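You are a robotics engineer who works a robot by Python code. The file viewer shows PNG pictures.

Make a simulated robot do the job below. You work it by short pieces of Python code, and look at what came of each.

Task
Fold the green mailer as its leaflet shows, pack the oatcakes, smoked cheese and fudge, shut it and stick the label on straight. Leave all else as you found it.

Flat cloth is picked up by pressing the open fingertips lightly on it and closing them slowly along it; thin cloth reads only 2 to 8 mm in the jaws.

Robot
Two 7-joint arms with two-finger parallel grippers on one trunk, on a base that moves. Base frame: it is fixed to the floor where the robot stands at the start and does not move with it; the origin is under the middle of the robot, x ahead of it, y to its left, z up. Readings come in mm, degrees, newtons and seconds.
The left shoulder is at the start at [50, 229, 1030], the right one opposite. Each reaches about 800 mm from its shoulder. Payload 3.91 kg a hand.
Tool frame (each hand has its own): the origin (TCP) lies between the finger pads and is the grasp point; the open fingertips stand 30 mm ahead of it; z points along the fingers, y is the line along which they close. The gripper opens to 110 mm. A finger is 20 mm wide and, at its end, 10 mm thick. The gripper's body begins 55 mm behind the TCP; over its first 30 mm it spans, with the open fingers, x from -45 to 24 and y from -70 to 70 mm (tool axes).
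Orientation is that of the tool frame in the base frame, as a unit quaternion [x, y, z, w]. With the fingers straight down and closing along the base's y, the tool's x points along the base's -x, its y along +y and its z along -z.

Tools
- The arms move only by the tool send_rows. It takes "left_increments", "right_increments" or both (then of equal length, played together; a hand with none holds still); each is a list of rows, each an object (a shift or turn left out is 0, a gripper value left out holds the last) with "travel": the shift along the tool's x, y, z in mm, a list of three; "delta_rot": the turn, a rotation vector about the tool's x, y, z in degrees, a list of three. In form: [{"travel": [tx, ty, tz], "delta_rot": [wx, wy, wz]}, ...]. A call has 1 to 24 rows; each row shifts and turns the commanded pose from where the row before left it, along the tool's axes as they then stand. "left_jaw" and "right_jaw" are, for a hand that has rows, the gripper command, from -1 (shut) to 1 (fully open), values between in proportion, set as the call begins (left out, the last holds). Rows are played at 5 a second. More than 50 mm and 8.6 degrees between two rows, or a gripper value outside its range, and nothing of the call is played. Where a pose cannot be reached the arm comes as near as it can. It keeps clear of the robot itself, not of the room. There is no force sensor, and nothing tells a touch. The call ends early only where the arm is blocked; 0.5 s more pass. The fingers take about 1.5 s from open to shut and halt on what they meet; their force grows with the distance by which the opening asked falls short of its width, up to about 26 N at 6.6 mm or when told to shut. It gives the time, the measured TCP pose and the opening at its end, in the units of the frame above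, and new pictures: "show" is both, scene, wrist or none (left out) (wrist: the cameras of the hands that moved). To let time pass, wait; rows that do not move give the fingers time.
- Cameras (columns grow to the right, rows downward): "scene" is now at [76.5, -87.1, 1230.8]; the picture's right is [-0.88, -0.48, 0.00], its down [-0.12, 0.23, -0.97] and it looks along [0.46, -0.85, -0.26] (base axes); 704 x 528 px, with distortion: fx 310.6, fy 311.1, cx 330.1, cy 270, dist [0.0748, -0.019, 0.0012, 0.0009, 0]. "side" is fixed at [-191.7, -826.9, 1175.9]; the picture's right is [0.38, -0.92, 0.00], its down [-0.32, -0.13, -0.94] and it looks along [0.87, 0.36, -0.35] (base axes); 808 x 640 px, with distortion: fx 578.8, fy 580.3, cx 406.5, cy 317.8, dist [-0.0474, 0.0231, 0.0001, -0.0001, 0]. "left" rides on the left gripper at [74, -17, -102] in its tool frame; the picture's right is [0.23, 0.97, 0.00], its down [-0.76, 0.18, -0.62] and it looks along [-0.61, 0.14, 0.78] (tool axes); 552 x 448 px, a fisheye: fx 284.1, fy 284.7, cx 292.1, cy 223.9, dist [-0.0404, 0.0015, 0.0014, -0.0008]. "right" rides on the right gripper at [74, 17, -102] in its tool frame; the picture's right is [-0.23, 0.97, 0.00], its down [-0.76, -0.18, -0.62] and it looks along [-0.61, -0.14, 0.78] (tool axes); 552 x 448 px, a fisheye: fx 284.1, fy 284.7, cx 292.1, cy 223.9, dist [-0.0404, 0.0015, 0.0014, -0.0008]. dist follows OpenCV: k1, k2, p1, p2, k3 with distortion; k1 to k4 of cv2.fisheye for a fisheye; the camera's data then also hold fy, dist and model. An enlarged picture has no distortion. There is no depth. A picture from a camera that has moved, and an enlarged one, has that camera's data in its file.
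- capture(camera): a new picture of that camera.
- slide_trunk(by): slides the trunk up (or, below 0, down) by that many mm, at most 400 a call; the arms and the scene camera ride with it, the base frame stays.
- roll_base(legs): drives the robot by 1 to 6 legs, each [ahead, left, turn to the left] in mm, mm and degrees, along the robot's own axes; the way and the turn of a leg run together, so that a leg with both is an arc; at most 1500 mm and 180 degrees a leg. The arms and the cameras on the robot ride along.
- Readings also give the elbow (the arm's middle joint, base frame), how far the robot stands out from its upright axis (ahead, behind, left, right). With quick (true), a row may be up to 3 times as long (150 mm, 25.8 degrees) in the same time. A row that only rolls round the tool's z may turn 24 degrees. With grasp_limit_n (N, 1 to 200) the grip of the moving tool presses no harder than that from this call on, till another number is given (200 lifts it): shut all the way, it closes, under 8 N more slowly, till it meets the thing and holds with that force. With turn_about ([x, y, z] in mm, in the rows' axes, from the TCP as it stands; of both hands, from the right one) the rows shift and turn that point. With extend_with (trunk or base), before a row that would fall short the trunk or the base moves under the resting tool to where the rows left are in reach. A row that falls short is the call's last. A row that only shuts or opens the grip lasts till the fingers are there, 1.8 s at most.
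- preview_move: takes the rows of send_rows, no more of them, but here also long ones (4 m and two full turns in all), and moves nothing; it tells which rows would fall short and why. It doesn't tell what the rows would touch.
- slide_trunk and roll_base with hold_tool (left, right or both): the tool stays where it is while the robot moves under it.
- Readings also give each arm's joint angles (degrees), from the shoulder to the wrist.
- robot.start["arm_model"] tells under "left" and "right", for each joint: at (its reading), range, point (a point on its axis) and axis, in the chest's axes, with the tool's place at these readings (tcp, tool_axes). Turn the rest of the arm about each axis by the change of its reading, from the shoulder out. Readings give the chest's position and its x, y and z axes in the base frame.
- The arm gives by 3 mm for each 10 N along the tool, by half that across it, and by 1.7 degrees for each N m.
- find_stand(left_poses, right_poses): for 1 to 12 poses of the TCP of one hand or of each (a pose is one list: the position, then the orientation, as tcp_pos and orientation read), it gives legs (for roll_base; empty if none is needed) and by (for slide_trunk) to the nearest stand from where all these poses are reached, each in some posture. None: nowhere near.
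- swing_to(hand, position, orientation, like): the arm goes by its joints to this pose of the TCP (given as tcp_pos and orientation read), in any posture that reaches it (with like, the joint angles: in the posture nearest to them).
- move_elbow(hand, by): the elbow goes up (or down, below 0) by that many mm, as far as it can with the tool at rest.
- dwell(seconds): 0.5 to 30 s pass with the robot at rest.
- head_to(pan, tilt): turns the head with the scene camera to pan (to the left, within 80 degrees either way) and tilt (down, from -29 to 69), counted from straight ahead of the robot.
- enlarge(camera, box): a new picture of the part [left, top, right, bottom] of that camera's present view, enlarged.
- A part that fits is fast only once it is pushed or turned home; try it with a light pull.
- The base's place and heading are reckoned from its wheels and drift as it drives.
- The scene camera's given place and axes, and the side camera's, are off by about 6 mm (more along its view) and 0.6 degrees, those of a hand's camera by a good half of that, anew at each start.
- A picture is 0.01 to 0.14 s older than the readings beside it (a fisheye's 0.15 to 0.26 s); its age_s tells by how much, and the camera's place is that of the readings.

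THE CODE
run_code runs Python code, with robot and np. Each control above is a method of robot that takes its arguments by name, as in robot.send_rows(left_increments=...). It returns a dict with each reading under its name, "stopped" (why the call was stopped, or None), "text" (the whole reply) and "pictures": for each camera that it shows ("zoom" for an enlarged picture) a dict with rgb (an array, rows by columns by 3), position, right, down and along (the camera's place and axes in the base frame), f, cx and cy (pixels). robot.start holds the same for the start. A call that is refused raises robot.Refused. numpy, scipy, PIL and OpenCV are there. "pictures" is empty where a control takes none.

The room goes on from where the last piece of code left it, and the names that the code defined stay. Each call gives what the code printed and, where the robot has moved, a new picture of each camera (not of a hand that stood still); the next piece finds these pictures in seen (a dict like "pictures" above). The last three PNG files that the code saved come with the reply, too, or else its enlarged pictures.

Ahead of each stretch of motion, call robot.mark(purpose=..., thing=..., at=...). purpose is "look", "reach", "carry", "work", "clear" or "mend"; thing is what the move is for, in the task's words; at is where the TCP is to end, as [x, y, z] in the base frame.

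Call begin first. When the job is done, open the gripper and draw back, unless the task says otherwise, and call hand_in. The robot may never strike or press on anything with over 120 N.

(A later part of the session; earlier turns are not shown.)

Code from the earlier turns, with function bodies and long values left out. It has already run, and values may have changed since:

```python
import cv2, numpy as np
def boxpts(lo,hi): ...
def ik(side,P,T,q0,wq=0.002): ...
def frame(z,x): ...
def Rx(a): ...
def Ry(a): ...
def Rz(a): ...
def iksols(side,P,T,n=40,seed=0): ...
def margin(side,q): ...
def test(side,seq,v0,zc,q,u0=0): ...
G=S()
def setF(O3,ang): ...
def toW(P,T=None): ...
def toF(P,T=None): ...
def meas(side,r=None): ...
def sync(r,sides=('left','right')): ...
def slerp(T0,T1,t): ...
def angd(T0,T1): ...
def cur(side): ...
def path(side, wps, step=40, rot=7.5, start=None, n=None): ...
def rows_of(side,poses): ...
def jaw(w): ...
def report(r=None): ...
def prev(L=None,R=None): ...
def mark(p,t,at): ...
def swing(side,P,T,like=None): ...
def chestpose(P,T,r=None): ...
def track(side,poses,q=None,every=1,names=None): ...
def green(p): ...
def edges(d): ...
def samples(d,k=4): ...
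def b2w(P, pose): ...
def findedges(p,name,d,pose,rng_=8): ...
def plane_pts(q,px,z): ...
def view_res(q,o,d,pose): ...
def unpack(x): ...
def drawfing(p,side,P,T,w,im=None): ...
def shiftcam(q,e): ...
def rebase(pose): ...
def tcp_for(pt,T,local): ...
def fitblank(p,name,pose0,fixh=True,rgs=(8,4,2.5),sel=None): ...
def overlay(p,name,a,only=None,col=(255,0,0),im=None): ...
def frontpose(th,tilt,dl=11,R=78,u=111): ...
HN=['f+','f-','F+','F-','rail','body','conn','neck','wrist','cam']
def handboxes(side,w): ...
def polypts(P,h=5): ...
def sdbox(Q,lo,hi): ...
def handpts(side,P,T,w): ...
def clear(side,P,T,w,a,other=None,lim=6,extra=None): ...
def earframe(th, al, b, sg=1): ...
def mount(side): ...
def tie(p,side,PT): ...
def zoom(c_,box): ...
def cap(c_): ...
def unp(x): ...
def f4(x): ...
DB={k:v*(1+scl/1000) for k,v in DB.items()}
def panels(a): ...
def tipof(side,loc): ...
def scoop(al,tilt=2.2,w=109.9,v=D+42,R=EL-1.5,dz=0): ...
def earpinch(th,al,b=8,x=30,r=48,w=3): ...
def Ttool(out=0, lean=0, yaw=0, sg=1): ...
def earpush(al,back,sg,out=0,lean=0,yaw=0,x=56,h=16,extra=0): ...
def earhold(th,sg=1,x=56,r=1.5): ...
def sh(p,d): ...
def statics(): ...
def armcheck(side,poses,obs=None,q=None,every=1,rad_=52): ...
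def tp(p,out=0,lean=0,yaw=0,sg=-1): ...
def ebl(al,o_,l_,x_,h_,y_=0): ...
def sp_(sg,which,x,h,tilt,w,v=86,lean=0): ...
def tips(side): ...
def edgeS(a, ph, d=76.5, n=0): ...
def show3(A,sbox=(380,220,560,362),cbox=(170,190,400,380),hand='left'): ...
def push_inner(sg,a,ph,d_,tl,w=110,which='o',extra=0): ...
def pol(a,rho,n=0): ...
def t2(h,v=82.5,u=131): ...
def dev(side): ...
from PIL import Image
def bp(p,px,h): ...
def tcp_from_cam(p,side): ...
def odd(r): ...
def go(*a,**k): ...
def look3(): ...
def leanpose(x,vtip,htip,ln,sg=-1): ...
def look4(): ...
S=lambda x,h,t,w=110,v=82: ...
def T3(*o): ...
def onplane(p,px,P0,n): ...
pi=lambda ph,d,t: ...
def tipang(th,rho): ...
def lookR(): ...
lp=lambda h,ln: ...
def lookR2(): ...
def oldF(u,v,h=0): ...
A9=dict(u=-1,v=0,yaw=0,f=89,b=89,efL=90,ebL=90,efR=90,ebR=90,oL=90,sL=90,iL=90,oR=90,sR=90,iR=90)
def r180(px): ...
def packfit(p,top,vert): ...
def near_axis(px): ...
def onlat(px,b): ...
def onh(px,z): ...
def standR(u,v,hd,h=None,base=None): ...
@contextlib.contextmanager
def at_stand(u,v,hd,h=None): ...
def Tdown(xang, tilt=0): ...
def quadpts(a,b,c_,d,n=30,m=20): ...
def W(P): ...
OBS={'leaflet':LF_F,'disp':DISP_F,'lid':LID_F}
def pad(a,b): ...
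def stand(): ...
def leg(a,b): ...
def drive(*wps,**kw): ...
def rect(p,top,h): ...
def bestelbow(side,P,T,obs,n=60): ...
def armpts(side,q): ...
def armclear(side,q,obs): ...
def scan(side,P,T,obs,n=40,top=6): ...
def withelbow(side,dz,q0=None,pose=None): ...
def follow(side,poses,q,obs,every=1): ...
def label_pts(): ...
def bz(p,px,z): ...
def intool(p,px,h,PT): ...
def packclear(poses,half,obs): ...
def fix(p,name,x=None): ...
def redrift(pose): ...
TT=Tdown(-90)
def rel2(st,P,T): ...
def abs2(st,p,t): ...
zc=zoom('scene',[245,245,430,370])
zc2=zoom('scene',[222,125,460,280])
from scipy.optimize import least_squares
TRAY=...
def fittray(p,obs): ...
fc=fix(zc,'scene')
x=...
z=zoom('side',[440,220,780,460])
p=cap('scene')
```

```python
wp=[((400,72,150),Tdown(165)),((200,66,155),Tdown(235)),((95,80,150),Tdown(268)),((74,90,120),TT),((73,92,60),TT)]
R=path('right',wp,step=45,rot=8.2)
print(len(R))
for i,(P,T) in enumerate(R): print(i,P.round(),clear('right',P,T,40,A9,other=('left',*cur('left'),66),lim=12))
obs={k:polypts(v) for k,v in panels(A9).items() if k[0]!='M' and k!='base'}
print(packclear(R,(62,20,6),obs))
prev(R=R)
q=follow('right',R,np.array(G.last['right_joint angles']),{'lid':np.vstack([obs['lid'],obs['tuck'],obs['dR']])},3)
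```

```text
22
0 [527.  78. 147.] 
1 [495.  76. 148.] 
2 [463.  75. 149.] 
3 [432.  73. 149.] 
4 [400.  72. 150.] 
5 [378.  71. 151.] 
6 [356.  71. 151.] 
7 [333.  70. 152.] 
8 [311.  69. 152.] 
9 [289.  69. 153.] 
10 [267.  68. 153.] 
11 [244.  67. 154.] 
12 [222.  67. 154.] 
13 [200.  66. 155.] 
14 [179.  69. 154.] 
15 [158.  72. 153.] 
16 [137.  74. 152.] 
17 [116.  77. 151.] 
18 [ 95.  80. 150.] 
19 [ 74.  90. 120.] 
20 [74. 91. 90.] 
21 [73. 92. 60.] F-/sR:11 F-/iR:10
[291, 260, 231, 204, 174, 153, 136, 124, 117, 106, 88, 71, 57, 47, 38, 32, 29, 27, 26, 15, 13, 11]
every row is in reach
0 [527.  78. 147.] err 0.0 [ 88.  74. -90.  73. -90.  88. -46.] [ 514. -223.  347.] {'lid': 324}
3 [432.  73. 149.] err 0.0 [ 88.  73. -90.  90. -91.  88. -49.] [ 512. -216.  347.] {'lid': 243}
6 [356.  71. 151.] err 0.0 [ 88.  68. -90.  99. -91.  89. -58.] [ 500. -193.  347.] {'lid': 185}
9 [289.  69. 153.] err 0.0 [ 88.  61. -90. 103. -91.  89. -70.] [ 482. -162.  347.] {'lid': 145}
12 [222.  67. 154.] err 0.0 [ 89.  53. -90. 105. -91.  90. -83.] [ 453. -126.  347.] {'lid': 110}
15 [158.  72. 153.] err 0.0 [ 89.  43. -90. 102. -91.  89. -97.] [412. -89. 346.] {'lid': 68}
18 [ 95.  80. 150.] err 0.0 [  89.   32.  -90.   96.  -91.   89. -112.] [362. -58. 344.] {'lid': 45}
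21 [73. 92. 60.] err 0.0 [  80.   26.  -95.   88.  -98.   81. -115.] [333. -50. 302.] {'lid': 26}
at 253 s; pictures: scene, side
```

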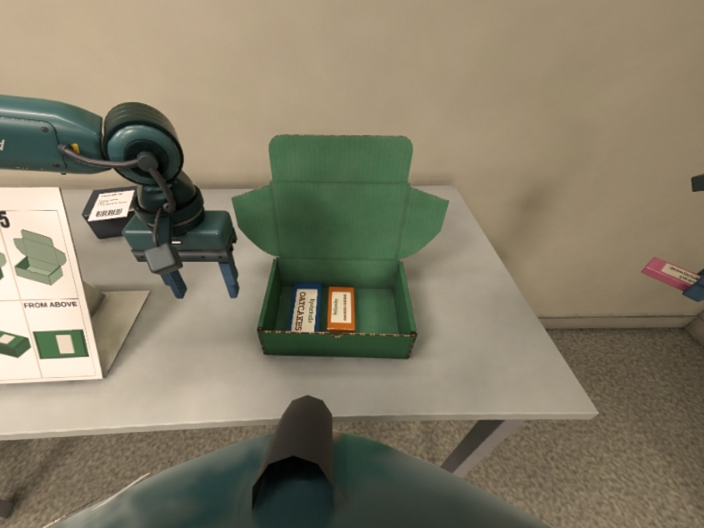

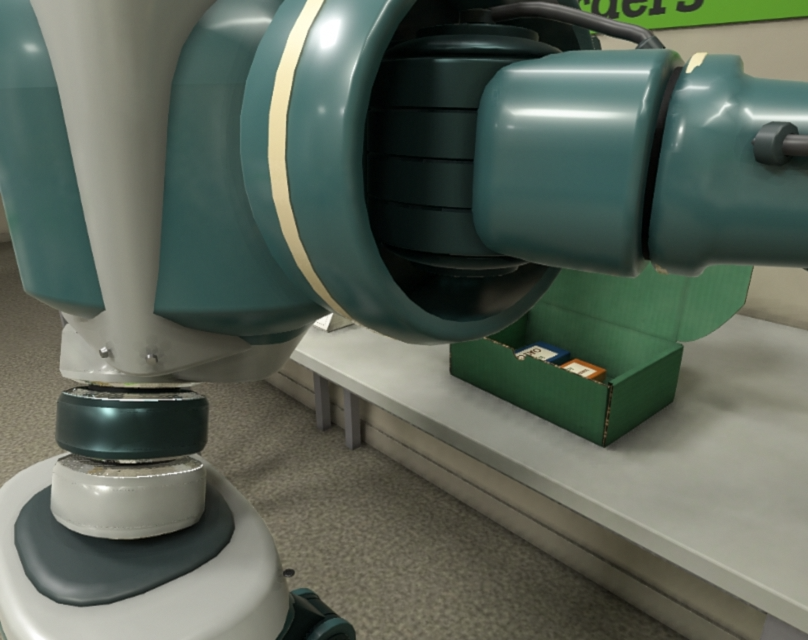

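```python
mark('carry','fudge',(73,90,35))
wp=[((400,72,150),Tdown(165)),((200,66,155),Tdown(235)),((95,80,150),Tdown(268)),((74,88,120),TT),((73,90,50),TT)]
R=path('right',wp,step=45,rot=8.2)
r=go(R=R,show='both')
```

```text
left  P[-190.5   13.5  177.5] dev[-0.3 -0.1  0. ] rot[0. 0. 0.] w=66.2 q=[ 114.   43. -116.  113.  -77.   75. -116.] el=[-437. -137.  441.]
right P[71.4 90.3 48.9] dev[-1.6  0.3 -1.1] rot[ 0.   0.  -0.2] w=39.2 q=[  78.   26.  -94.   87. -100.   80. -115.] el=[331. -51. 293.]
t 258.2 stopped None chest [  -1.3 -395.4  351.6]
at 258 s; pictures: scene, right, side
```

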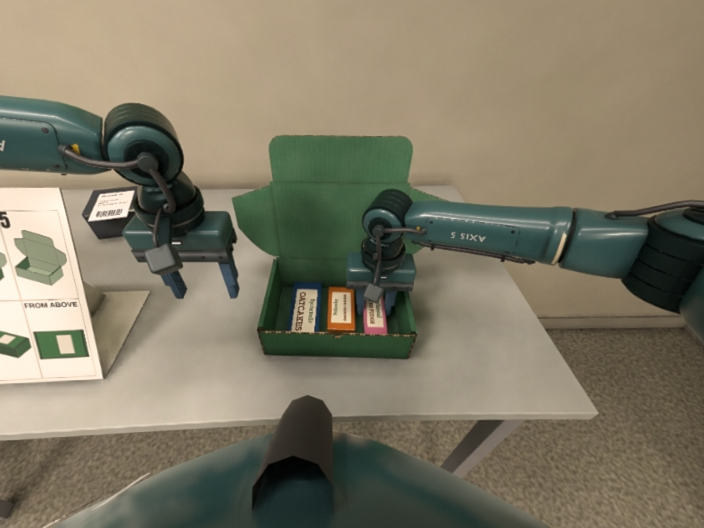

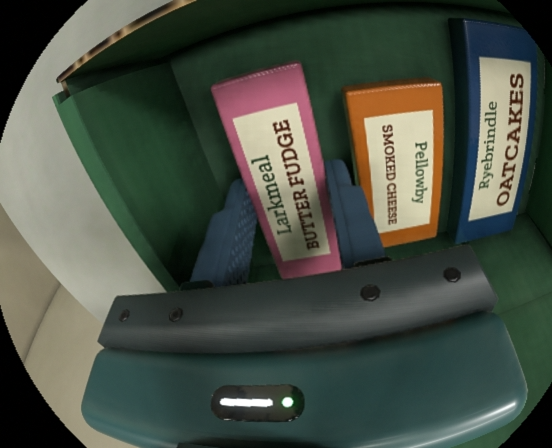

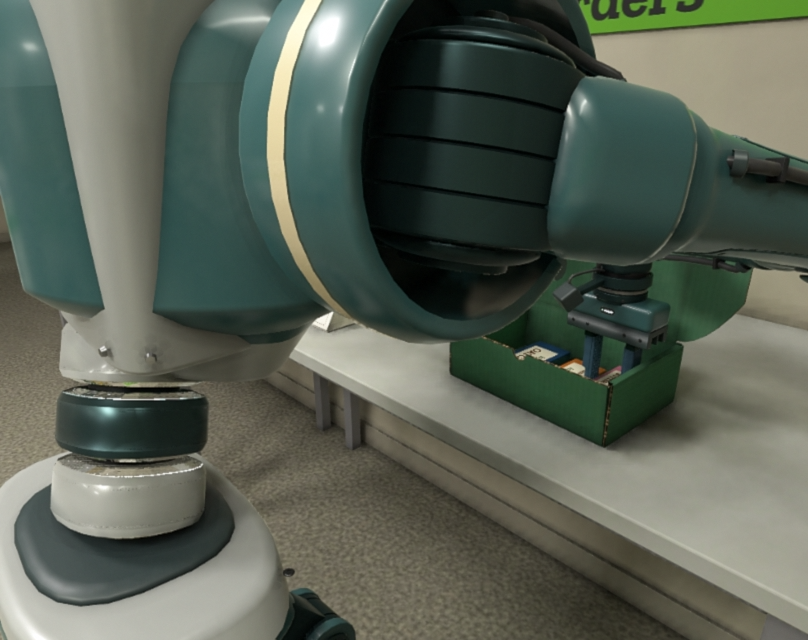

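```python
r=go(R=path('right',[((76,90,35.3),TT)],step=10))
mark('clear','fudge',(76,85,140))
r=go(R=[cur('right')],rw=48)
p=cap('right'); Image.fromarray(p['rgb']).resize((1104,896)).save('a.png')
```

```text
left  P[-190.5   13.5  177.6] dev[-0.3 -0.1  0.1] rot[0. 0. 0.] w=66.2 q=[ 114.   43. -116.  113.  -77.   75. -116.] el=[-437. -137.  441.]
right P[75.9 89.5 35.9] dev[-0.1 -0.5  0.6] rot[ 0.   0.  -0.2] w=39.2 q=[  77.   26.  -95.   87. -101.   79. -115.] el=[334. -55. 288.]
t 259.0 stopped None chest [  -1.3 -395.4  351.6]
left  P[-190.5   13.4  177.6] dev[-0.2 -0.2  0.1] rot[0. 0. 0.] w=66.2 q=[ 114.   43. -116.  113.  -77.   75. -116.] el=[-437. -137.  441.]
right P[75.8 89.4 36. ] dev[-0.2 -0.6  0.7] rot[-0.1 -0.   0.3] w=48.0 q=[  77.   26.  -95.   87. -101.   79. -116.] el=[334. -55. 288.]
t 259.8 stopped None chest [  -1.4 -395.4  351.6]
at 260 s; pictures: scene, right, side, a.png
```

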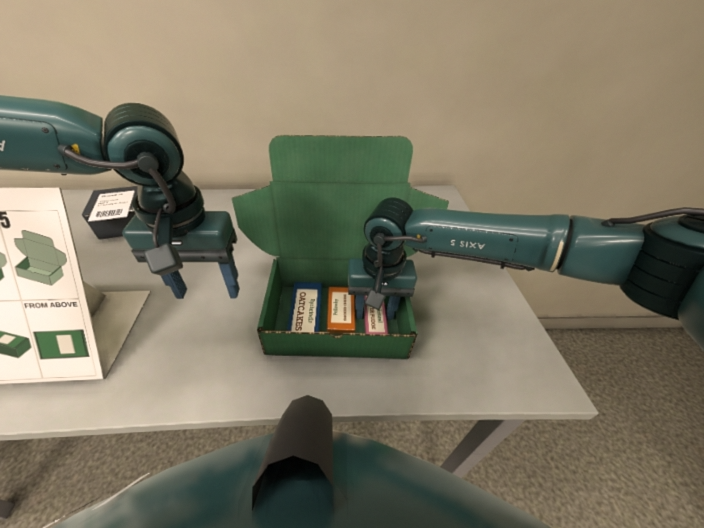

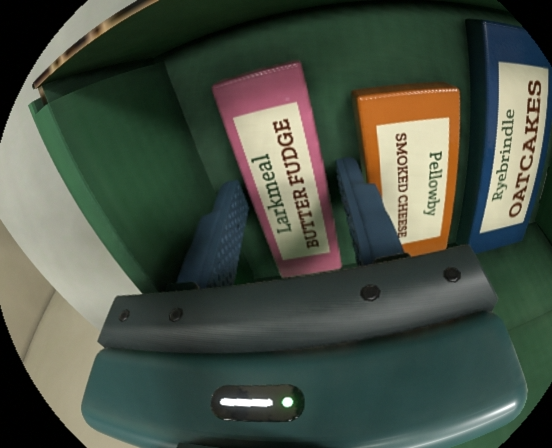

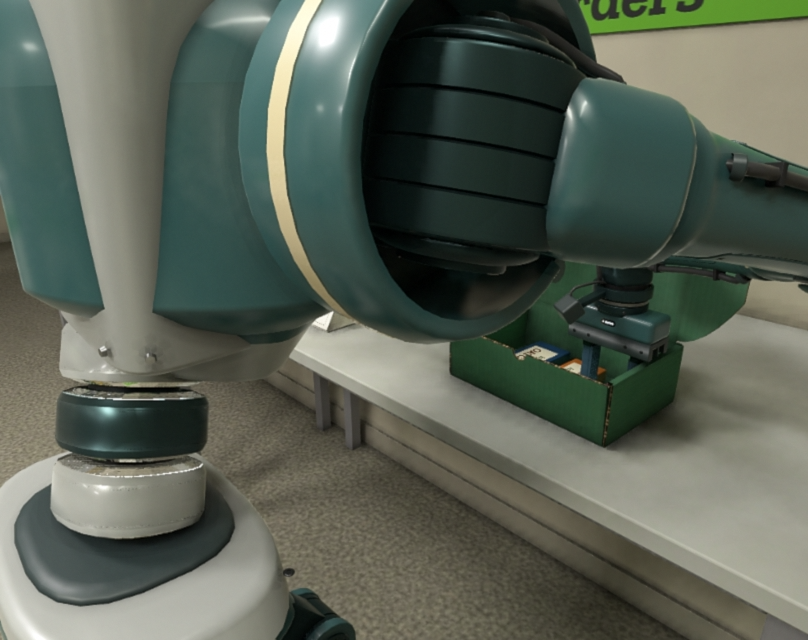

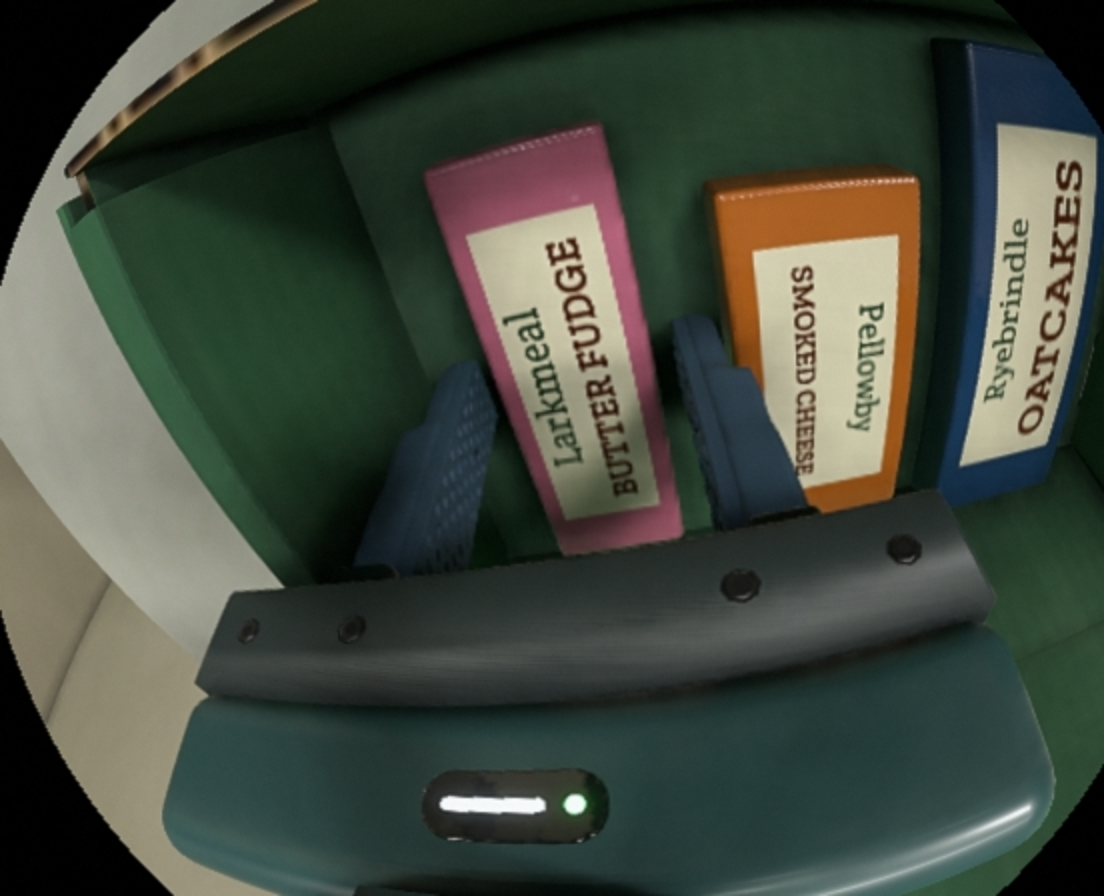

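```python
print(DB, TRAY)
print([ (j['range']) for j in robot.start['arm_model']['right']['joints']] if 'joints' in robot.start['arm_model']['right'] else robot.start['arm_model']['right'])
z=zoom('scene',(210,120,470,315)); overlay(z,'scene',dict(A9,b=87.5,l=-0.5)).save('a.png'); print(z['rgb'].shape)
```

```text
{'W': np.float64(125.76746421209418), 'D': np.float64(164.28473013474172), 'H': np.float64(77.8463029847392), 'Hb': np.float64(78.35353201711938), 'Ld': np.float64(158.6274106405092), 'Tk': np.float64(72.23761892932109), 'Lw': np.float64(114.51670064040525), 'Df': np.float64(183.92316002827806), 'Tw': np.float64(109.52346789524863), 'E': np.float64(199.4620177945564), 'I': np.float64(288.0731440468538), 'su': np.float64(119.14880402596782), 'sv': np.float64(43.190518156803826), 'a': np.float64(-0.17696434013371087), 'sw': np.float64(2.4665143339947235), 'sl': np.float64(16.988267535205313)} {'flBL': (-118.3, 162.2, 3.8), 'flBR': (117.2, 162.2, 3.8), 'fbL': (-125.7, 0.4, 1.5), 'fbR': (125.8, 0.5, 1.5), 'stFL': (-126.5, -1.2, 81.5), 'stFR': (126.9, 0.1, 81.5), 'stBL': (-126.9, 165.1, 81.5), 'stBR': (126.8, 164.9, 81.5)}
{'at': [-2.38, 115.2, 15.62, 99.46, 117.18, -97.51, 15.32], 'range': [[-66.0, 170.0], [-23.0, 147.0], [-147.0, 147.0], [2.0, 144.0], [-164.0, 164.0], [-115.0, 115.0], [-172.0, 172.0]], 'point': [[50.0, -164.6, 0.0], [50.0, -229.0, 0.0], [51.6, -313.2, 39.6], [74.9, -507.2, 135.9], [170.3, -499.5, 157.6], [365.3, -446.1, 184.2], [365.3, -446.1, 129.2]], 'axis': [[0.0, -1.0, 0.0], [-0.9991, 0.0, 0.0415], [0.0177, -0.9048, 0.4254], [-0.2329, 0.41, 0.8818], [0.9562, 0.2619, 0.1308], [0.2641, -0.9645, 0.0002], [0.0001, -0.0002, -1.0]], 'slides': [False, False, False, False, False, False, False], 'tcp': [365.3, -446.2, -5.8], 'tool_axes': [[-1.0, 0.0001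, -0.0001], [0.0001, 1.0, -0.0002], [0.0001, -0.0002, -1.0]]}
(525, 704, 3)
at 260 s; pictures: a.png
```

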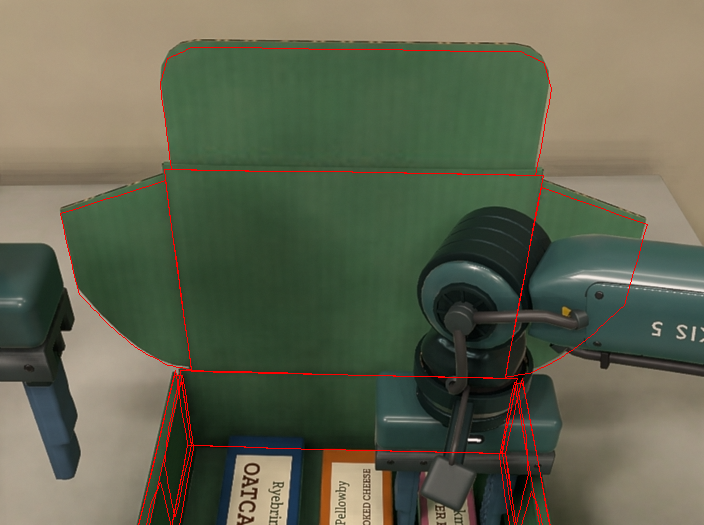

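```python
class LID: hv=166.9; hh=80.4; u0=0; cw=114.3; Ld=159.5; yaw=0
def lidax(psi):
    a=np.radians(psi); return np.array([0,-np.sin(a),np.cos(a)]),np.array([0,-np.cos(a),-np.sin(a)])
def flappose(side,th,psi,al=50,lt=96,wt=32,back=0,dn=0):
    sg=1 if side=='right' else -1; l_,n_=lidax(psi); t=np.radians(th); a=np.radians(al)
    e=np.array([sg*np.cos(t),0,0])+np.sin(t)*n_; m=np.array([-sg*np.sin(t),0,0])+np.cos(t)*n_
    z=-(np.cos(a)*l_+np.sin(a)*e); x=np.sin(a)*l_-np.cos(a)*e
    tip=np.array([LID.u0+sg*LID.cw,LID.hv,LID.hh])+lt*l_+wt*e+dn*m
    return tip-z*(30+back),frame(z,x)
def Alid(psi,th=0,t=0,thL=None): return dict(A9,l=psi+2,dR=th,dL=th if thL is None else thL,t=t)
LO={'lid':np.vstack([polypts(panels(A9)[k]) for k in('lid','tuck')]),'leaf':OBS['leaflet'] if 'leaflet' in OBS else list(OBS.values())[0]}
print(OBS.keys())
seq={}
for side in ('right','left'):
    S=[flappose(side,th,-3) for th in np.linspace(0,94,13)]+[flappose(side,94,ps) for ps in np.linspace(-3,38,7)[1:]]
    if side=='right': ap=path(side,[((80,80,150),TT),((215,105,250),slerp(TT,S[0][1],.6)),flappose(side,0,-3,back=65),S[0]],step=45,rot=8.2)
    else: ap=path(side,[((-225,100,255),slerp(cur('left')[1],S[0][1],.6)),flappose(side,0,-3,back=65),S[0]],step=45,rot=8.2)
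    seq[side]=(ap,S); print(side,len(ap))
    for i,(P,T) in enumerate(ap):
        m=clear(side,P,T,40,Alid(-3),lim=10,extra={'leaf':LO['leaf']})
        if m: print(i,P.round(),m)
    q=follow(side,ap+S,np.array(G.last[side+'_joint angles']),LO,2)
prev(L=pad(seq['left'][0],seq['right'][0])[0]+seq['left'][1],R=pad(seq['left'][0],seq['right'][0])[1]+seq['right'][1])
```

```text
dict_keys(['leaflet', 'disp', 'lid'])
right 18
0 [77. 87. 74.] F-/sR:6 F-/iR:6
1 [ 79.  83. 112.] f-/sR:9 f-/iR:9
0 [77. 87. 74.] err 0.0 [  81.   27.  -93.   90.  -98.   83. -114.] [340. -53. 304.] {'lid': 32, 'leaf': 411}
2 [ 80.  80. 150.] err 0.0 [  88.   29.  -89.   95.  -92.   90. -112.] [350. -53. 340.] {'lid': 44, 'leaf': 421}
4 [114.  86. 175.] err 0.0 [  88.   35.  -85.   92.  -84.   92. -108.] [379. -68. 343.] {'lid': 41, 'leaf': 477}
6 [148.  92. 200.] err 0.0 [  88.   41.  -81.   89.  -76.   93. -103.] [405. -84. 345.] {'lid': 73, 'leaf': 538}
8 [181.  99. 225.] err 0.0 [ 88.  46. -78.  85. -68.  94. -98.] [ 427. -101.  347.] {'lid': 123, 'leaf': 599}
10 [215. 105. 250.] err 0.0 [ 88.  50. -76.  81. -61.  95. -91.] [ 445. -118.  349.] {'lid': 178, 'leaf': 659}
12 [217. 133. 245.] err 0.0 [ 86.  49. -76.  73. -57.  91. -84.] [ 440. -113.  341.] {'lid': 191, 'leaf': 682}
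14 [218. 161. 240.] err 0.0 [ 84.  48. -75.  67. -53.  86. -76.] [ 436. -110.  332.] {'lid': 204, 'leaf': 685}
16 [194. 174. 216.] err 0.0 [ 80.  46. -75.  67. -51.  79. -70.] [ 430. -106.  318.] {'lid': 180, 'leaf': 682}
18 [169. 173. 196.] err 0.0 [ 78.  45. -76.  69. -52.  75. -70.] [ 422. -101.  309.] {'lid': 152, 'leaf': 655}
20 [167. 158. 196.] err 0.0 [ 78.  54. -78.  87. -59.  58. -50.] [ 458. -135.  314.] {'lid': 151, 'leaf': 644}
22 [161. 144. 197.] err 0.0 [ 81.  59. -83. 101. -76.  44. -22.] [ 477. -157.  326.] {'lid': 150, 'leaf': 623}
24 [152. 133. 198.] err 0.0 [  82.   61.  -85.  112. -104.   42.   16.] [ 481. -161.  329.] {'lid': 148, 'leaf': 592}
26 [140. 124. 198.] err 0.0 [  80.   57.  -83.  120. -127.   55.   48.] [ 468. -146.  321.] {'lid': 146, 'leaf': 552}
28 [125. 119. 198.] err 0.0 [  79.   49.  -83.  122. -139.   72.   69.] [ 439. -115.  314.] {'lid': 145, 'leaf': 505}
30 [110. 118. 198.] err 0.0 [  80.   38.  -83.  119. -144.   90.   84.] [394. -80. 309.] {'lid': 142, 'leaf': 453}
32 [110.  92. 184.] err 0.0 [  86.   39. -102.  128. -162.   91.  102.] [396. -79. 329.] {'lid': 192, 'leaf': 457}
34 [110.  69. 163.] err 0.0 [ 113.   12. -146.  131. -163.   95.  150.] [267. -48. 456.] {'lid': 209, 'leaf': 457}
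36 [110.  53. 137.] err 12.4 [ 102.    3. -146.  125. -163.  114.  156.] [221. -31. 400.] {'lid': 181, 'leaf': 427}
left 15
0 [-195.   24.  187.] err 0.0 [ 114.   44. -115.  109.  -72.   76. -115.] [-441. -141.  438.] {'lid': 133, 'leaf': 158}
2 [-203.   46.  207.] err 0.0 [ 113.   45. -113.   99.  -63.   79. -113.] [-444. -142.  434.] {'lid': 134, 'leaf': 139}
4 [-212.   68.  226.] err 0.0 [ 111.   45. -112.   90.  -54.   82. -110.] [-444. -140.  430.] {'lid': 151, 'leaf': 124}
6 [-221.   89.  245.] err 0.0 [ 110.   45. -110.   81.  -47.   84. -104.] [-443. -138.  426.] {'lid': 176, 'leaf': 113}
8 [-224.  115.  251.] err 0.0 [ 108.   43. -110.   73.  -40.   83.  -98.] [-439. -131.  417.] {'lid': 194, 'leaf': 98}
10 [-221.  145.  244.] err 0.0 [ 103.   41. -109.   65.  -33.   80.  -91.] [-431. -120.  402.] {'lid': 202, 'leaf': 74}
12 [-219.  175.  237.] err 0.0 [ 100.   40. -108.   59.  -27.   76.  -83.] [-424. -112.  387.] {'lid': 209, 'leaf': 53}
14 [-169.  173.  196.] err 0.0 [  96.   37. -109.   63.  -28.   67.  -82.] [-411. -100.  372.] {'lid': 152, 'leaf': 31}
16 [-169.  165.  196.] err 0.0 [  99.   42. -111.   74.  -30.   57.  -74.] [-432. -117.  381.] {'lid': 152, 'leaf': 33}
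18 [-165.  151.  197.] err 0.0 [ 107.   47. -120.   90.  -36.   37.  -55.] [-454. -143.  406.] {'lid': 150, 'leaf': 51}
20 [-157.  138.  197.] err 0.0 [ 121.   44. -137.  104.  -49.   16.  -25.] [-444. -153.  457.] {'lid': 149, 'leaf': 86}
22 [-146.  128.  198.] err 0.0 [ 123.   42. -137.  113. -119.   20.   58.] [-435. -150.  470.] {'lid': 147, 'leaf': 136}
24 [-133.  121.  198.] err 0.0 [ 117.   40. -127.  118. -133.   42.   83.] [-424. -132.  455.] {'lid': 146, 'leaf': 171}
26 [-118.  118.  198.] err 0.0 [ 115.   31. -123.  118. -132.   59.  100.] [-385. -105.  459.] {'lid': 143, 'leaf': 187}
28 [-110.  104.  192.] err 0.0 [ 113.   25. -125.  121. -141.   72.  116.] [-357.  -88.  456.] {'lid': 168, 'leaf': 190}
30 [-110.   80.  174.] err 0.0 [ 107.   22. -130.  127. -161.   87.  129.] [-341.  -72.  425.] {'lid': 213, 'leaf': 170}
32 [-110.   60.  151.] err 4.2 [ 109.    2. -146.  126. -163.  102.  154.] [-241.  -54.  435.] {'lid': 204, 'leaf': 203}
33 [-110.   53.  137.] err 10.8 [ 103.   -1. -146.  122. -163.  111.  156.] [-223.  -47.  406.] {'lid': 193, 'leaf': 193}
left hand would fall short: row 24 (row 24: joint 3, 5 at its end (1 is at the shoulder); short by 20.0 mm and 9.0 degrees; another posture of the arm reaches the last pose; with extend_with the robot looks for a place from which the rows are in reach)
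right hand would fall short: row 24 (row 24: joint 3, 5 at its end (1 is at the shoulder); short by 26.0 mm and 12.0 degrees; another posture of the arm reaches the last pose; with extend_with the robot looks for a place from which the rows are in reach)
at 260 s; pictures: scene, side
```

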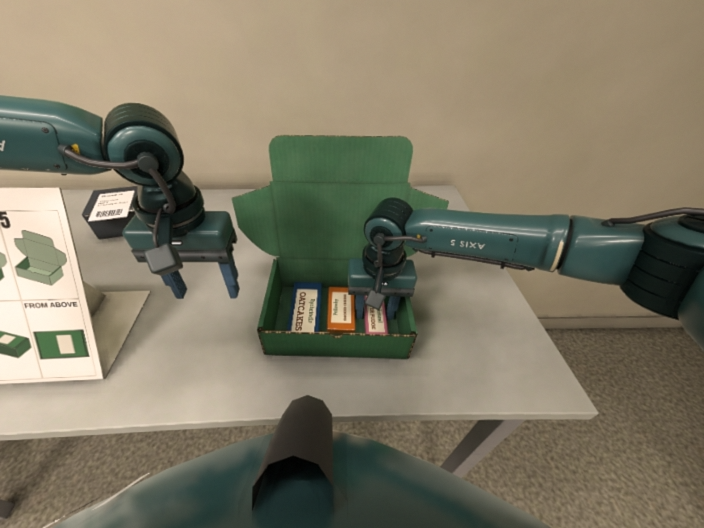

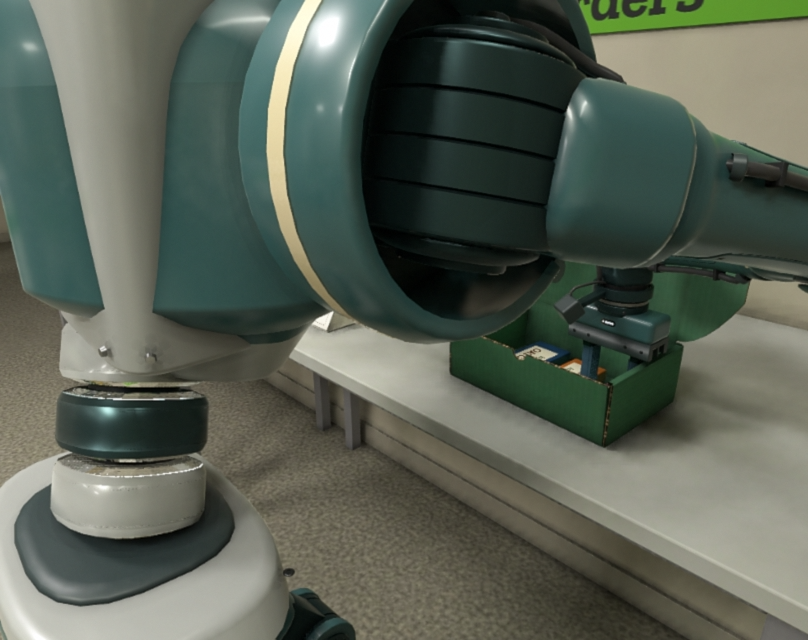

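```python
def trace(side,poses,q,obs):
    worst=0; mg=999; cl={k:999 for k in obs}; jump=0; els=[]
    for P,T in poses:
        q1,e=ik(side,*chestpose(P,T),q); jump=max(jump,np.abs(q1-q).max()); q=q1
        worst=max(worst,e); mg=min(mg,margin(side,q)); c_,el=armclear(side,q,obs); els.append(el)
        for k in obs: cl[k]=min(cl[k],c_[k])
    return q,round(worst,1),round(mg),cl,round(jump),els
def flapseq(side,al,lt,wt,ps=38,th=94):
    return [flappose(side,t,-3,al,lt,wt) for t in np.linspace(0,th,13)]+[flappose(side,th,p_,al,lt,wt) for p_ in np.linspace(-3,ps,7)[1:]]
LO2={'leaf':OBS['leaflet'][::3]}
st=stand(); print(st)
for (v,h) in [(-397,352),(-397,250),(-397,170),(-460,352),(-460,250)]:
  with at_stand(st[0],v,st[2],h):
    for al in (50,42):
        S=flapseq('left',al,90,34)
        sols=iksols('left',*chestpose(*S[0]),n=25); seen_=[]
        for q in sorted(sols,key=lambda q:-armpts('left',q)[3][2]):
            el=armpts('left',q)[3]
            if q[5]<0 or any(np.linalg.norm(el-e)<35 for e in seen_): continue
            seen_.append(el)
            q2,w_,mg,cl,j,els=trace('left',S,q,LO2)
            if cl['leaf']>-10: print(v,h,al,'el0',el.round(),q.round(),'->',q2.round(),els[-1],'err',w_,'mg',mg,cl,'jump',j)
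```

```text
50 el0 [-146.  -61.  371.] [  95.  -22.  108.   62.  116.  111. -125.] -> [  98.  -22.  146.  118.  163.  114. -146.] [-138.  -63.  376.] err 169.1 mg 1 {'leaf': 46} jump 18
-397 352 50 el0 [-411. -102.  360.] [  93.   36. -104.   62.  -31.   68.  -81.] -> [ 102.   -2. -146.  120. -163.  109.  155.] [-224.  -51.  401.] err 22.7 mg 1 {'leaf': 29} jump 41
-397 352 50 el0 [-402. -107.  276.] [ 71.  34. -61.  62. -65.  82. -68.] -> [ 102.   -2. -146.  120. -163.  109.  155.] [-224.  -51.  401.] err 22.7 mg 1 {'leaf': 7} jump 29
-397 352 50 el0 [-379. -106.  240.] [ 63.  28. -41.  62. -80.  91. -66.] -> [ 102.   -2. -146.  120. -163.  109.  155.] [-224.  -51.  401.] err 22.7 mg 1 {'leaf': 6} jump 29
-397 352 50 el0 [-339. -103.  209.] [ 57.  19. -21.  62. -98. 102. -65.] -> [ 102.   -2. -146.  120. -163.  109.  155.] [-224.  -51.  401.] err 22.7 mg 1 {'leaf': 16} jump 29
-397 352 42 el0 [-183.  -70.  457.] [ 113.  -13.  146.   63.   77.   88. -125.] -> [  99.  -22.  146.  120.  163.  112. -143.] [-138.  -64.  381.] err 168.2 mg 1 {'leaf': 58} jump 26
-397 352 42 el0 [-372.  -92.  436.] [ 110.   27. -137.   63.   -8.   63.  -90.] -> [ 106.    2. -146.  124. -163.  101.  154.] [-241.  -56.  424.] err 10.6 mg 1 {'leaf': 76} jump 38
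-397 352 42 el0 [-157.  -68.  431.] [ 108.  -19.  132.   63.   90.   96. -126.] -> [  99.  -22.  146.  120.  163.  112. -143.] [-138.  -64.  381.] err 168.2 mg 1 {'leaf': 58} jump 26
-397 352 42 el0 [-398. -100.  294.] [ 76.  33. -66.  63. -69.  83. -64.] -> [ 106.    2. -146.  124. -163.  101.  154.] [-241.  -56.  424.] err 10.6 mg 1 {'leaf': 29} jump 30
-397 352 42 el0 [-339.  -96.  222.] [  60.   20.  -26.   63. -102.  103.  -63.] -> [ 106.    2. -146.  124. -163.  101.  154.] [-241.  -56.  424.] err 10.6 mg 1 {'leaf': 32} jump 30
-397 250 50 el0 [-199.  -85.  394.] [ 121.  -10.  146.   61.   79.   98. -119.] -> [ 119.  -22.  146.  135.  154.  114. -145.] [-137.  -90.  375.] err 169.8 mg 1 {'leaf': 46} jump 25
-397 250 50 el0 [-153.  -71.  338.] [ 109.  -20.  115.   61.  106.  114. -119.] -> [ 119.  -22.  146.  135.  154.  114. -145.] [-137.  -90.  375.] err 169.8 mg 1 {'leaf': 46} jump 25
-397 250 50 el0 [-409. -107.  308.] [ 104.   36. -105.   61.  -29.   75.  -74.] -> [ 121.    2. -145.  132. -162.  103.  155.] [-243.  -85.  398.] err 0.0 mg 1 {'leaf': 17} jump 32
-397 250 50 el0 [-397.  -95.  216.] [ 81.  33. -57.  61. -65.  90. -60.] -> [ 120.    4. -144.  132. -163.  104.  153.] [-253.  -82.  392.] err 0.0 mg 1 {'leaf': -5} jump 24
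-397 250 50 el0 [-350.  -82.  166.] [ 70.  22. -26.  61. -90. 105. -57.] -> [ 120.    4. -144.  132. -163.  104.  153.] [-253.  -82.  392.] err 0.0 mg 1 {'leaf': 7} jump 30
-397 250 42 el0 [-186.  -91.  402.] [ 123.  -13.  146.   60.   73.   95. -117.] -> [ 124.  -22.  146.  137.  147.  106. -142.] [-137. -105.  401.] err 168.9 mg 1 {'leaf': 66} jump 31
-397 250 42 el0 [-144.  -79.  352.] [ 112.  -22.  118.   60.   97.  110. -118.] -> [ 124.  -22.  146.  137.  147.  106. -142.] [-137. -105.  401.] err 168.9 mg 1 {'leaf': 66} jump 31
-397 250 42 el0 [-394.  -91.  249.] [ 88.  32. -68.  60. -63.  90. -59.] -> [ 117.   16. -134.  134. -163.   97.  139.] [-316.  -85.  375.] err 0.0 mg 1 {'leaf': 17} jump 24
-397 250 42 el0 [-371.  -82.  207.] [ 78.  27. -45.  60. -81. 100. -56.] -> [ 117.   16. -134.  134. -163.   97.  139.] [-316.  -85.  375.] err 0.0 mg 1 {'leaf': 15} jump 25
-397 250 42 el0 [-343.  -75.  181.] [ 73.  20. -29.  60. -95. 108. -55.] -> [ 117.   16. -134.  134. -163.   97.  139.] [-316.  -85.  375.] err 0.0 mg 1 {'leaf': 21} jump 31
-397 170 50 el0 [-208. -100.  341.] [ 127.   -9.  146.   54.   77.  103. -110.] -> [ 138.  -22.  146.  141.  144.  106. -143.] [-136. -147.  375.] err 169.8 mg 1 {'leaf': 46} jump 31
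-397 170 50 el0 [-180.  -89.  315.] [ 121.  -15.  128.   54.   93.  112. -111.] -> [ 138.  -22.  146.  141.  144.  106. -143.] [-136. -147.  375.] err 169.8 mg 1 {'leaf': 46} jump 31
-397 170 50 el0 [-393. -108.  264.] [ 111.   33. -105.   54.  -26.   83.  -69.] -> [ 145.   -2. -145.  137. -149.   87.  161.] [-218. -166.  413.] err 0.0 mg 1 {'leaf': 9} jump 20
-397 170 50 el0 [-395.  -97.  221.] [100.  33. -80.  54. -45.  89. -62.] -> [ 122.   21. -127.  137. -163.  100.  131.] [-340. -106.  318.] err 0.0 mg 1 {'leaf': -3} jump 15
-397 170 50 el0 [-383.  -85.  185.] [ 91.  30. -58.  54. -62.  96. -56.] -> [ 122.   21. -127.  137. -163.  100.  131.] [-340. -106.  318.] err 0.0 mg 1 {'leaf': -5} jump 17
-397 170 50 el0 [-347.  -69.  145.] [ 82.  21. -30.  54. -85. 108. -53.] -> [ 122.   21. -127.  137. -163.  100.  131.] [-340. -106.  318.] err 0.0 mg 1 {'leaf': -2} jump 25
-397 170 42 el0 [-199. -104.  346.] [ 128.  -10.  146.   52.   71.  102. -108.] -> [ 144.  -22.  146.  141.  137.   97. -137.] [-135. -168.  395.] err 168.6 mg 1 {'leaf': 75} jump 30
-397 170 42 el0 [-337. -118.  338.] [ 128.   20. -146.   52.    4.   82.  -83.] -> [ 150.    2. -143.  137. -144.   75.  155.] [-241. -187.  430.] err 0.0 mg 1 {'leaf': 64} jump 21
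-397 170 42 el0 [-168.  -92.  316.] [ 121.  -17.  124.   52.   90.  111. -109.] -> [ 144.  -22.  146.  141.  137.   97. -137.] [-135. -168.  395.] err 168.6 mg 1 {'leaf': 75} jump 30
-397 170 42 el0 [-381.  -93.  241.] [104.  30. -84.  52. -48.  92. -60.] -> [ 125.   25. -122.  137. -153.   93.  126.] [-358. -119.  325.] err 0.0 mg 7 {'leaf': 20} jump 13
-397 170 42 el0 [-364.  -76.  193.] [ 92.  26. -54.  52. -72. 102. -55.] -> [ 104.   33. -103.  137. -163.  100.  107.] [-394.  -98.  232.] err 0.0 mg 1 {'leaf': 15} jump 12
-397 170 42 el0 [-338.  -65.  164.] [ 86.  20. -34.  52. -89. 111. -53.] -> [ 104.   33. -103.  137. -163.  100.  107.] [-394.  -98.  231.] err 0.0 mg 1 {'leaf': 11} jump 22
-460 352 50 el0 [-256. -111.  362.] [  95.    0.  146.   21.   82.   94. -107.] -> [  99.  -22.  146.  104.  163.  100. -141.] [-138. -127.  379.] err 161.8 mg 1 {'leaf': 46} jump 33
-460 352 50 el0 [-301. -117.  359.] [  94.   13. -139.   21.    8.   85.  -97.] -> [ 104.   -0. -146.  110. -163.   97.  152.] [-233. -116.  409.] err 27.3 mg 1 {'leaf': 46} jump 78
-460 352 50 el0 [-311. -121.  318.] [ 82.  16. -68.  21. -61.  90. -86.] -> [ 104.   -0. -146.  110. -163.   97.  152.] [-233. -116.  409.] err 27.3 mg 1 {'leaf': 30} jump 30
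-460 352 50 el0 [-242. -112.  318.] [ 82.  -4.  69.  21. 160. 106. -99.] -> [ -2. -10. -20. 110. 131.  29.  37.] [-172. -412.   48.] err 77.3 mg 1 {'leaf': 46} jump 45
-460 352 42 el0 [-240. -112.  381.] [  98.   -3.  146.   25.   75.   92. -106.] -> [  99.  -22.  146.  104.  163.   97. -138.] [-138. -127.  383.] err 161.5 mg 1 {'leaf': 68} jump 41
-460 352 42 el0 [-297. -117.  377.] [  97.   12. -139.   25.   -1.   82.  -93.] -> [ 108.    3. -146.  113. -163.   89.  150.] [-251. -120.  430.] err 14.2 mg 1 {'leaf': 76} jump 35
-460 352 42 el0 [-310. -120.  330.] [ 85.  16. -74.  25. -64.  89. -82.] -> [ 108.    3. -146.  113. -163.   89.  150.] [-251. -120.  430.] err 14.2 mg 1 {'leaf': 55} jump 27
-460 352 42 el0 [-224. -112.  323.] [ 83.  -7.  65.  25. 156. 106. -99.] -> [  1.  -8. -22. 114. 143.  42.  29.] [-184. -394.   47.] err 56.9 mg 1 {'leaf': 76} jump 21
-460 250 50 el0 [-261. -116.  305.] [103.   1. 146.  18.  82. 100. -98.] -> [ 114.  -22.  146.  115.  160.  103. -139.] [-138. -144.  353.] err 168.0 mg 1 {'leaf': 46} jump 39
-460 250 50 el0 [-303. -121.  292.] [  99.   14. -114.   18.  -17.   93.  -86.] -> [ 121.    4. -146.  121. -163.   91.  152.] [-254. -147.  396.] err 4.2 mg 1 {'leaf': 36} jump 37
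-460 250 50 el0 [-291. -115.  256.] [ 88.  11. -30.  18. -97. 103. -79.] -> [ 121.    4. -146.  121. -163.   91.  152.] [-254. -147.  396.] err 4.2 mg 1 {'leaf': 26} jump 32
-460 250 42 el0 [-254. -117.  310.] [104.  -0. 146.  16.  74. 100. -95.] -> [ 120.  -22.  146.  117.  150.   94. -133.] [-137. -157.  382.] err 167.3 mg 1 {'leaf': 76} jump 36
-460 250 42 el0 [-286. -117.  289.] [ 97.  11. -80.  15. -57.  98. -80.] -> [ 119.   15. -138.  123. -163.   85.  139.] [-309. -151.  385.] err 0.0 mg 1 {'leaf': 49} jump 25
at 260 s; pictures: none, as the robot has not moved
```

```python
def Alid(psi,th=0,t=0,thL=None): return dict(A9,b=88,l=psi+2,dR=th,dL=th if thL is None else thL,t=t)
print(panels(Alid(35,94,100))['lid'].round(1)); print(panels(Alid(35,94,100))['tuck'].round(1)); print(panels(Alid(35,94,100))['dR'].round(1))
def mind(side,P,T,w,X):
    Q=(X-P)@T; ds=[sdbox(Q,lo,hi).min()-1.5 for lo,hi in handboxes(side,w)]; i=int(np.argmin(ds)); return round(ds[i],1),HN[i]
SW=np.vstack([polypts(panels(Alid(35,94,t))['tuck']) for t in np.arange(0,106,5)])
TRY=np.vstack([polypts(panels(Alid(35,94,0))[k]) for k in ('sR','front','iR')])
for al in (30,35,40,45,50):
    for lt,wt in [(55,35),(62,38),(70,40),(70,34),(78,40),(78,34),(86,40),(86,32)]:
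        P,T=flappose('right',94,35,al,lt,wt)
        print(al,lt,wt,mind('right',P,T,3,SW),mind('right',P,T,3,TRY),'overlap',round((69.8-wt)/np.sin(np.radians(al))))
```

```text
[[-114.   167.    80.1]
 [ 114.   167.    80.1]
 [ 114.    76.   210. ]
 [-114.    76.   210. ]]
[[-109.5   76.   210. ]
 [ 109.5   76.   210. ]
 [ 109.5   39.1  173.1]
 [ 103.5   29.2  163.2]
 [  89.5   24.9  159. ]
 [ -89.5   24.9  159. ]
 [-103.5   29.2  163.2]
 [-109.5   39.1  173.1]]
[[114.  166.4  80.9]
 [112.8 150.2  74.5]
 [111.5 126.7  75.1]
 [110.3 101.3  81.7]
 [109.1  72.1  94.2]
 [109.1  37.1 144.2]
 [114.   80.4 203.8]]
30 55 35 (np.float64(-13.6), 'rail') (np.float64(11.9), 'f+') overlap 70
30 62 38 (np.float64(-12.8), 'rail') (np.float64(16.0), 'f+') overlap 64
30 70 40 (np.float64(-10.8), 'rail') (np.float64(21.4), 'f+') overlap 60
30 70 34 (np.float64(-13.8), 'rail') (np.float64(24.9), 'f+') overlap 72
30 78 40 (np.float64(-9.3), 'rail') (np.float64(28.0), 'f+') overlap 60
30 78 34 (np.float64(-12.2), 'rail') (np.float64(31.4), 'f+') overlap 72
30 86 40 (np.float64(-9.0), 'rail') (np.float64(34.5), 'f+') overlap 60
30 86 32 (np.float64(-13.7), 'rail') (np.float64(39.0), 'f+') overlap 76
35 55 35 (np.float64(-7.9), 'rail') (np.float64(8.2), 'conn') overlap 61
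35 62 38 (np.float64(-6.4), 'rail') (np.float64(12.4), 'conn') overlap 55
35 70 40 (np.float64(-4.5), 'rail') (np.float64(19.3), 'conn') overlap 52
35 70 34 (np.float64(-9.2), 'rail') (np.float64(21.3), 'conn') overlap 62
35 78 40 (np.float64(-5.2), 'rail') (np.float64(27.1), 'conn') overlap 52
35 78 34 (np.float64(-9.9), 'rail') (np.float64(28.6), 'conn') overlap 62
35 86 40 (np.float64(-5.6), 'rail') (np.float64(34.1), 'f+') overlap 52
35 86 32 (np.float64(-10.6), 'rail') (np.float64(36.9), 'conn') overlap 66
40 55 35 (np.float64(-1.0), 'rail') (np.float64(0.1), 'conn') overlap 54
40 62 38 (np.float64(-0.3), 'rail') (np.float64(3.8), 'conn') overlap 49
40 70 40 (np.float64(-0.5), 'rail') (np.float64(11.1), 'conn') overlap 46
40 70 34 (np.float64(-4.9), 'rail') (np.float64(12.8), 'conn') overlap 56
40 78 40 (np.float64(-1.5), 'rail') (np.float64(18.6), 'conn') overlap 46
40 78 34 (np.float64(-5.2), 'rail') (np.float64(20.1), 'conn') overlap 56
40 86 40 (np.float64(-0.2), 'F-') (np.float64(26.1), 'conn') overlap 46
40 86 32 (np.float64(-5.0), 'rail') (np.float64(28.4), 'conn') overlap 59
45 55 35 (np.float64(6.7), 'rail') (np.float64(-6.9), 'conn') overlap 49
45 62 38 (np.float64(5.6), 'rail') (np.float64(-3.9), 'conn') overlap 45
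45 70 40 (np.float64(6.3), 'rail') (np.float64(3.4), 'conn') overlap 42
45 70 34 (np.float64(0.7), 'rail') (np.float64(4.4), 'conn') overlap 51
45 78 40 (np.float64(5.9), 'rail') (np.float64(10.1), 'conn') overlap 42
45 78 34 (np.float64(1.2), 'rail') (np.float64(11.6), 'conn') overlap 51
45 86 40 (np.float64(4.5), 'F-') (np.float64(17.5), 'conn') overlap 42
45 86 32 (np.float64(-1.2), 'rail') (np.float64(19.8), 'conn') overlap 53
50 55 35 (np.float64(14.2), 'rail') (np.float64(-13.0), 'conn') overlap 45
50 62 38 (np.float64(12.9), 'rail') (np.float64(-8.8), 'conn') overlap 42
50 70 40 (np.float64(13.1), 'rail') (np.float64(-4.0), 'conn') overlap 39
50 70 34 (np.float64(7.2), 'rail') (np.float64(-3.3), 'conn') overlap 47
50 78 40 (np.float64(12.0), 'rail') (np.float64(2.1), 'conn') overlap 39
50 78 34 (np.float64(6.0), 'rail') (np.float64(3.1), 'conn') overlap 47
50 86 40 (np.float64(9.3), 'F-') (np.float64(9.0), 'conn') overlap 39
50 86 32 (np.float64(3.7), 'rail') (np.float64(11.3), 'conn') overlap 49
at 260 s; pictures: none, as the robot has not moved
```

```python
TB={'leaf':OBS['leaflet'][::3],'table':np.array([[u,v,0] for u in range(-560,380,30) for v in range(-130,60,30)],float)}
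def startq(side,S0,h):
    # posture reached from the present one: hands go to the start pose, trunk then sinks under the held tool
    q=np.array(G.last[side+'_joint angles'])
    for P,T in path(side,[((cur(side)[0][0],70,180),None),S0],step=45,rot=10): q,_=ik(side,*chestpose(P,T),q)
    for hh in np.linspace(352,h,6):
        with at_stand(*st,hh): q,_=ik(side,*chestpose(*S0),q)
    return q
for h in (352,290,230,170):
    for side in ('right','left'):
        for al,lt,wt in ((47,83,38),(28,100,32),(20,105,36)):
            S=flapseq(side,al,lt,wt,35); q=startq(side,S[0],h)
            with at_stand(*st,h):
                q2,w_,mg,cl,j,els=trace(side,S,q,TB)
            print(h,side,al,q.round(),'->',q2.round(),els[0],els[-1],'err',w_,'mg',mg,cl,'jump',j)
```

```text
352 right 47 [ 77.  43. -74.  66. -57.  77. -70.] -> [ 104.    6. -146.  125. -163.  106.  153.] [ 414. -104.  303.] [235. -39. 411.] err 19.8 mg 1 {'leaf': 431, 'table': 115} jump 25
352 right 28 [ 86.  38. -79.  68. -71.  84. -57.] -> [ 102.   31. -128.  133. -163.   89.  126.] [389. -82. 339.] [359. -68. 399.] err 0.0 mg 1 {'leaf': 457, 'table': 189} jump 25
352 right 20 [ 89.  35. -81.  68. -76.  89. -54.] -> [  85.   41. -104.  133. -158.   91.  105.] [377. -74. 353.] [402. -91. 328.] err 0.0 mg 6 {'leaf': 460, 'table': 217} jump 12
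352 left 47 [  94.   36. -107.   62.  -32.   68.  -80.] -> [ 105.    1. -146.  122. -163.  103.  154.] [-408. -101.  365.] [-237.  -54.  415.] err 14.3 mg 1 {'leaf': 34, 'table': 112} jump 40
352 left 28 [ 103.   29. -112.   63.  -45.   72.  -67.] -> [ 121.    6. -145.  129. -153.   77.  151.] [-376.  -88.  410.] [-263.  -86.  499.] err 0.0 mg 1 {'leaf': 108, 'table': 189} jump 20
352 left 20 [ 106.   25. -114.   62.  -50.   75.  -63.] -> [ 126.    8. -143.  129. -145.   66.  146.] [-360.  -84.  424.] [-277. -100.  520.] err 0.0 mg 1 {'leaf': 133, 'table': 217} jump 21
290 right 47 [ 83.  43. -72.  67. -56.  82. -64.] -> [ 115.    9. -146.  133. -163.  102.  153.] [ 414. -100.  267.] [252. -57. 407.] err 4.8 mg 1 {'leaf': 446, 'table': 106} jump 24
290 right 28 [ 92.  36. -77.  66. -69.  91. -55.] -> [  93.   40. -104.  136. -159.   95.  106.] [383. -78. 305.] [400. -89. 297.] err 0.0 mg 5 {'leaf': 457, 'table': 189} jump 12
290 right 20 [ 95.  33. -80.  65. -73.  95. -53.] -> [  97.   41. -101.  135. -145.   91.  104.] [369. -71. 319.] [404. -93. 315.] err 0.0 mg 9 {'leaf': 460, 'table': 217} jump 11
290 left 47 [ 100.   36. -106.   62.  -32.   73.  -76.] -> [ 116.    4. -145.  129. -163.   99.  153.] [-409. -105.  332.] [-253.  -73.  410.] err 0.0 mg 1 {'leaf': 25, 'table': 103} jump 32
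290 left 28 [ 109.   28. -111.   60.  -43.   79.  -65.] -> [ 135.    7. -143.  133. -144.   69.  149.] [-371.  -93.  375.] [-266. -129.  497.] err 0.0 mg 1 {'leaf': 98, 'table': 189} jump 20
290 left 20 [ 111.   24. -112.   59.  -48.   82.  -62.] -> [ 140.    9. -142.  132. -135.   58.  141.] [-354.  -89.  388.] [-279. -148.  514.] err 0.0 mg 1 {'leaf': 122, 'table': 217} jump 20
230 right 47 [ 89.  42. -71.  65. -55.  87. -60.] -> [ 121.   20. -138.  138. -163.   99.  141.] [408. -95. 233.] [307. -80. 370.] err 0.0 mg 1 {'leaf': 451, 'table': 102} jump 23
230 right 28 [ 98.  34. -76.  61. -67.  97. -54.] -> [ 105.   41. -101.  137. -145.   94.  105.] [371. -74. 274.] [402. -97. 289.] err 0.0 mg 7 {'leaf': 457, 'table': 189} jump 11
230 right 20 [101.  30. -78.  59. -72. 101. -53.] -> [ 107.   41.  -97.  135. -133.   91.  101.] [354. -68. 289.] [ 406. -103.  300.] err 0.0 mg 9 {'leaf': 460, 'table': 210} jump 10
230 left 47 [ 106.   35. -105.   59.  -31.   78.  -72.] -> [ 133.    0. -145.  134. -153.   89.  158.] [-404. -107.  298.] [-232. -119.  428.] err 0.0 mg 1 {'leaf': 18, 'table': 103} jump 23
230 left 28 [ 113.   25. -109.   55.  -41.   86.  -64.] -> [ 148.    8. -142.  133. -135.   59.  143.] [-359.  -95.  339.] [-271. -184.  484.] err 0.0 mg 1 {'leaf': 89, 'table': 189} jump 19
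230 left 20 [ 115.   21. -111.   52.  -46.   90.  -63.] -> [ 152.   10. -141.  131. -123.   49.  133.] [-339.  -92.  351.] [-282. -203.  495.] err 0.0 mg 2 {'leaf': 110, 'table': 217} jump 20
170 right 47 [ 96.  39. -71.  59. -54.  92. -57.] -> [ 115.   34. -117.  140. -162.  100.  117.] [396. -88. 202.] [376. -94. 273.] err 0.0 mg 2 {'leaf': 451, 'table': 102} jump 13
170 right 28 [105.  29. -75.  52. -66. 103. -54.] -> [ 115.   41.  -97.  135. -133.   92.  101.] [350. -71. 247.] [ 404. -112.  270.] err 0.0 mg 9 {'leaf': 457, 'table': 162} jump 10
170 right 20 [108.  25. -78.  49. -71. 108. -55.] -> [ 117.   42.  -94.  132. -121.   90.   96.] [330. -67. 262.] [ 407. -118.  278.] err 0.0 mg 7 {'leaf': 460, 'table': 169} jump 11
170 left 47 [ 111.   32. -104.   54.  -29.   84.  -69.] -> [ 147.    1. -144.  136. -146.   78.  157.] [-391. -107.  263.] [-234. -178.  423.] err 0.0 mg 1 {'leaf': 12, 'table': 103} jump 19
170 left 28 [ 117.   21. -108.   45.  -40.   94.  -64.] -> [ 159.   11. -140.  131. -123.   51.  132.] [-337.  -96.  300.] [-287. -234.  450.] err 0.0 mg 4 {'leaf': 83, 'table': 189} jump 18
170 left 20 [ 119.   17. -109.   41.  -44.   99.  -64.] -> [ 161.   13. -140.  128. -107.   44.  117.] [-313.  -93.  310.] [-297. -248.  454.] err 0.0 mg 6 {'leaf': 104, 'table': 197} jump 17
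at 260 s; pictures: none, as the robot has not moved
```

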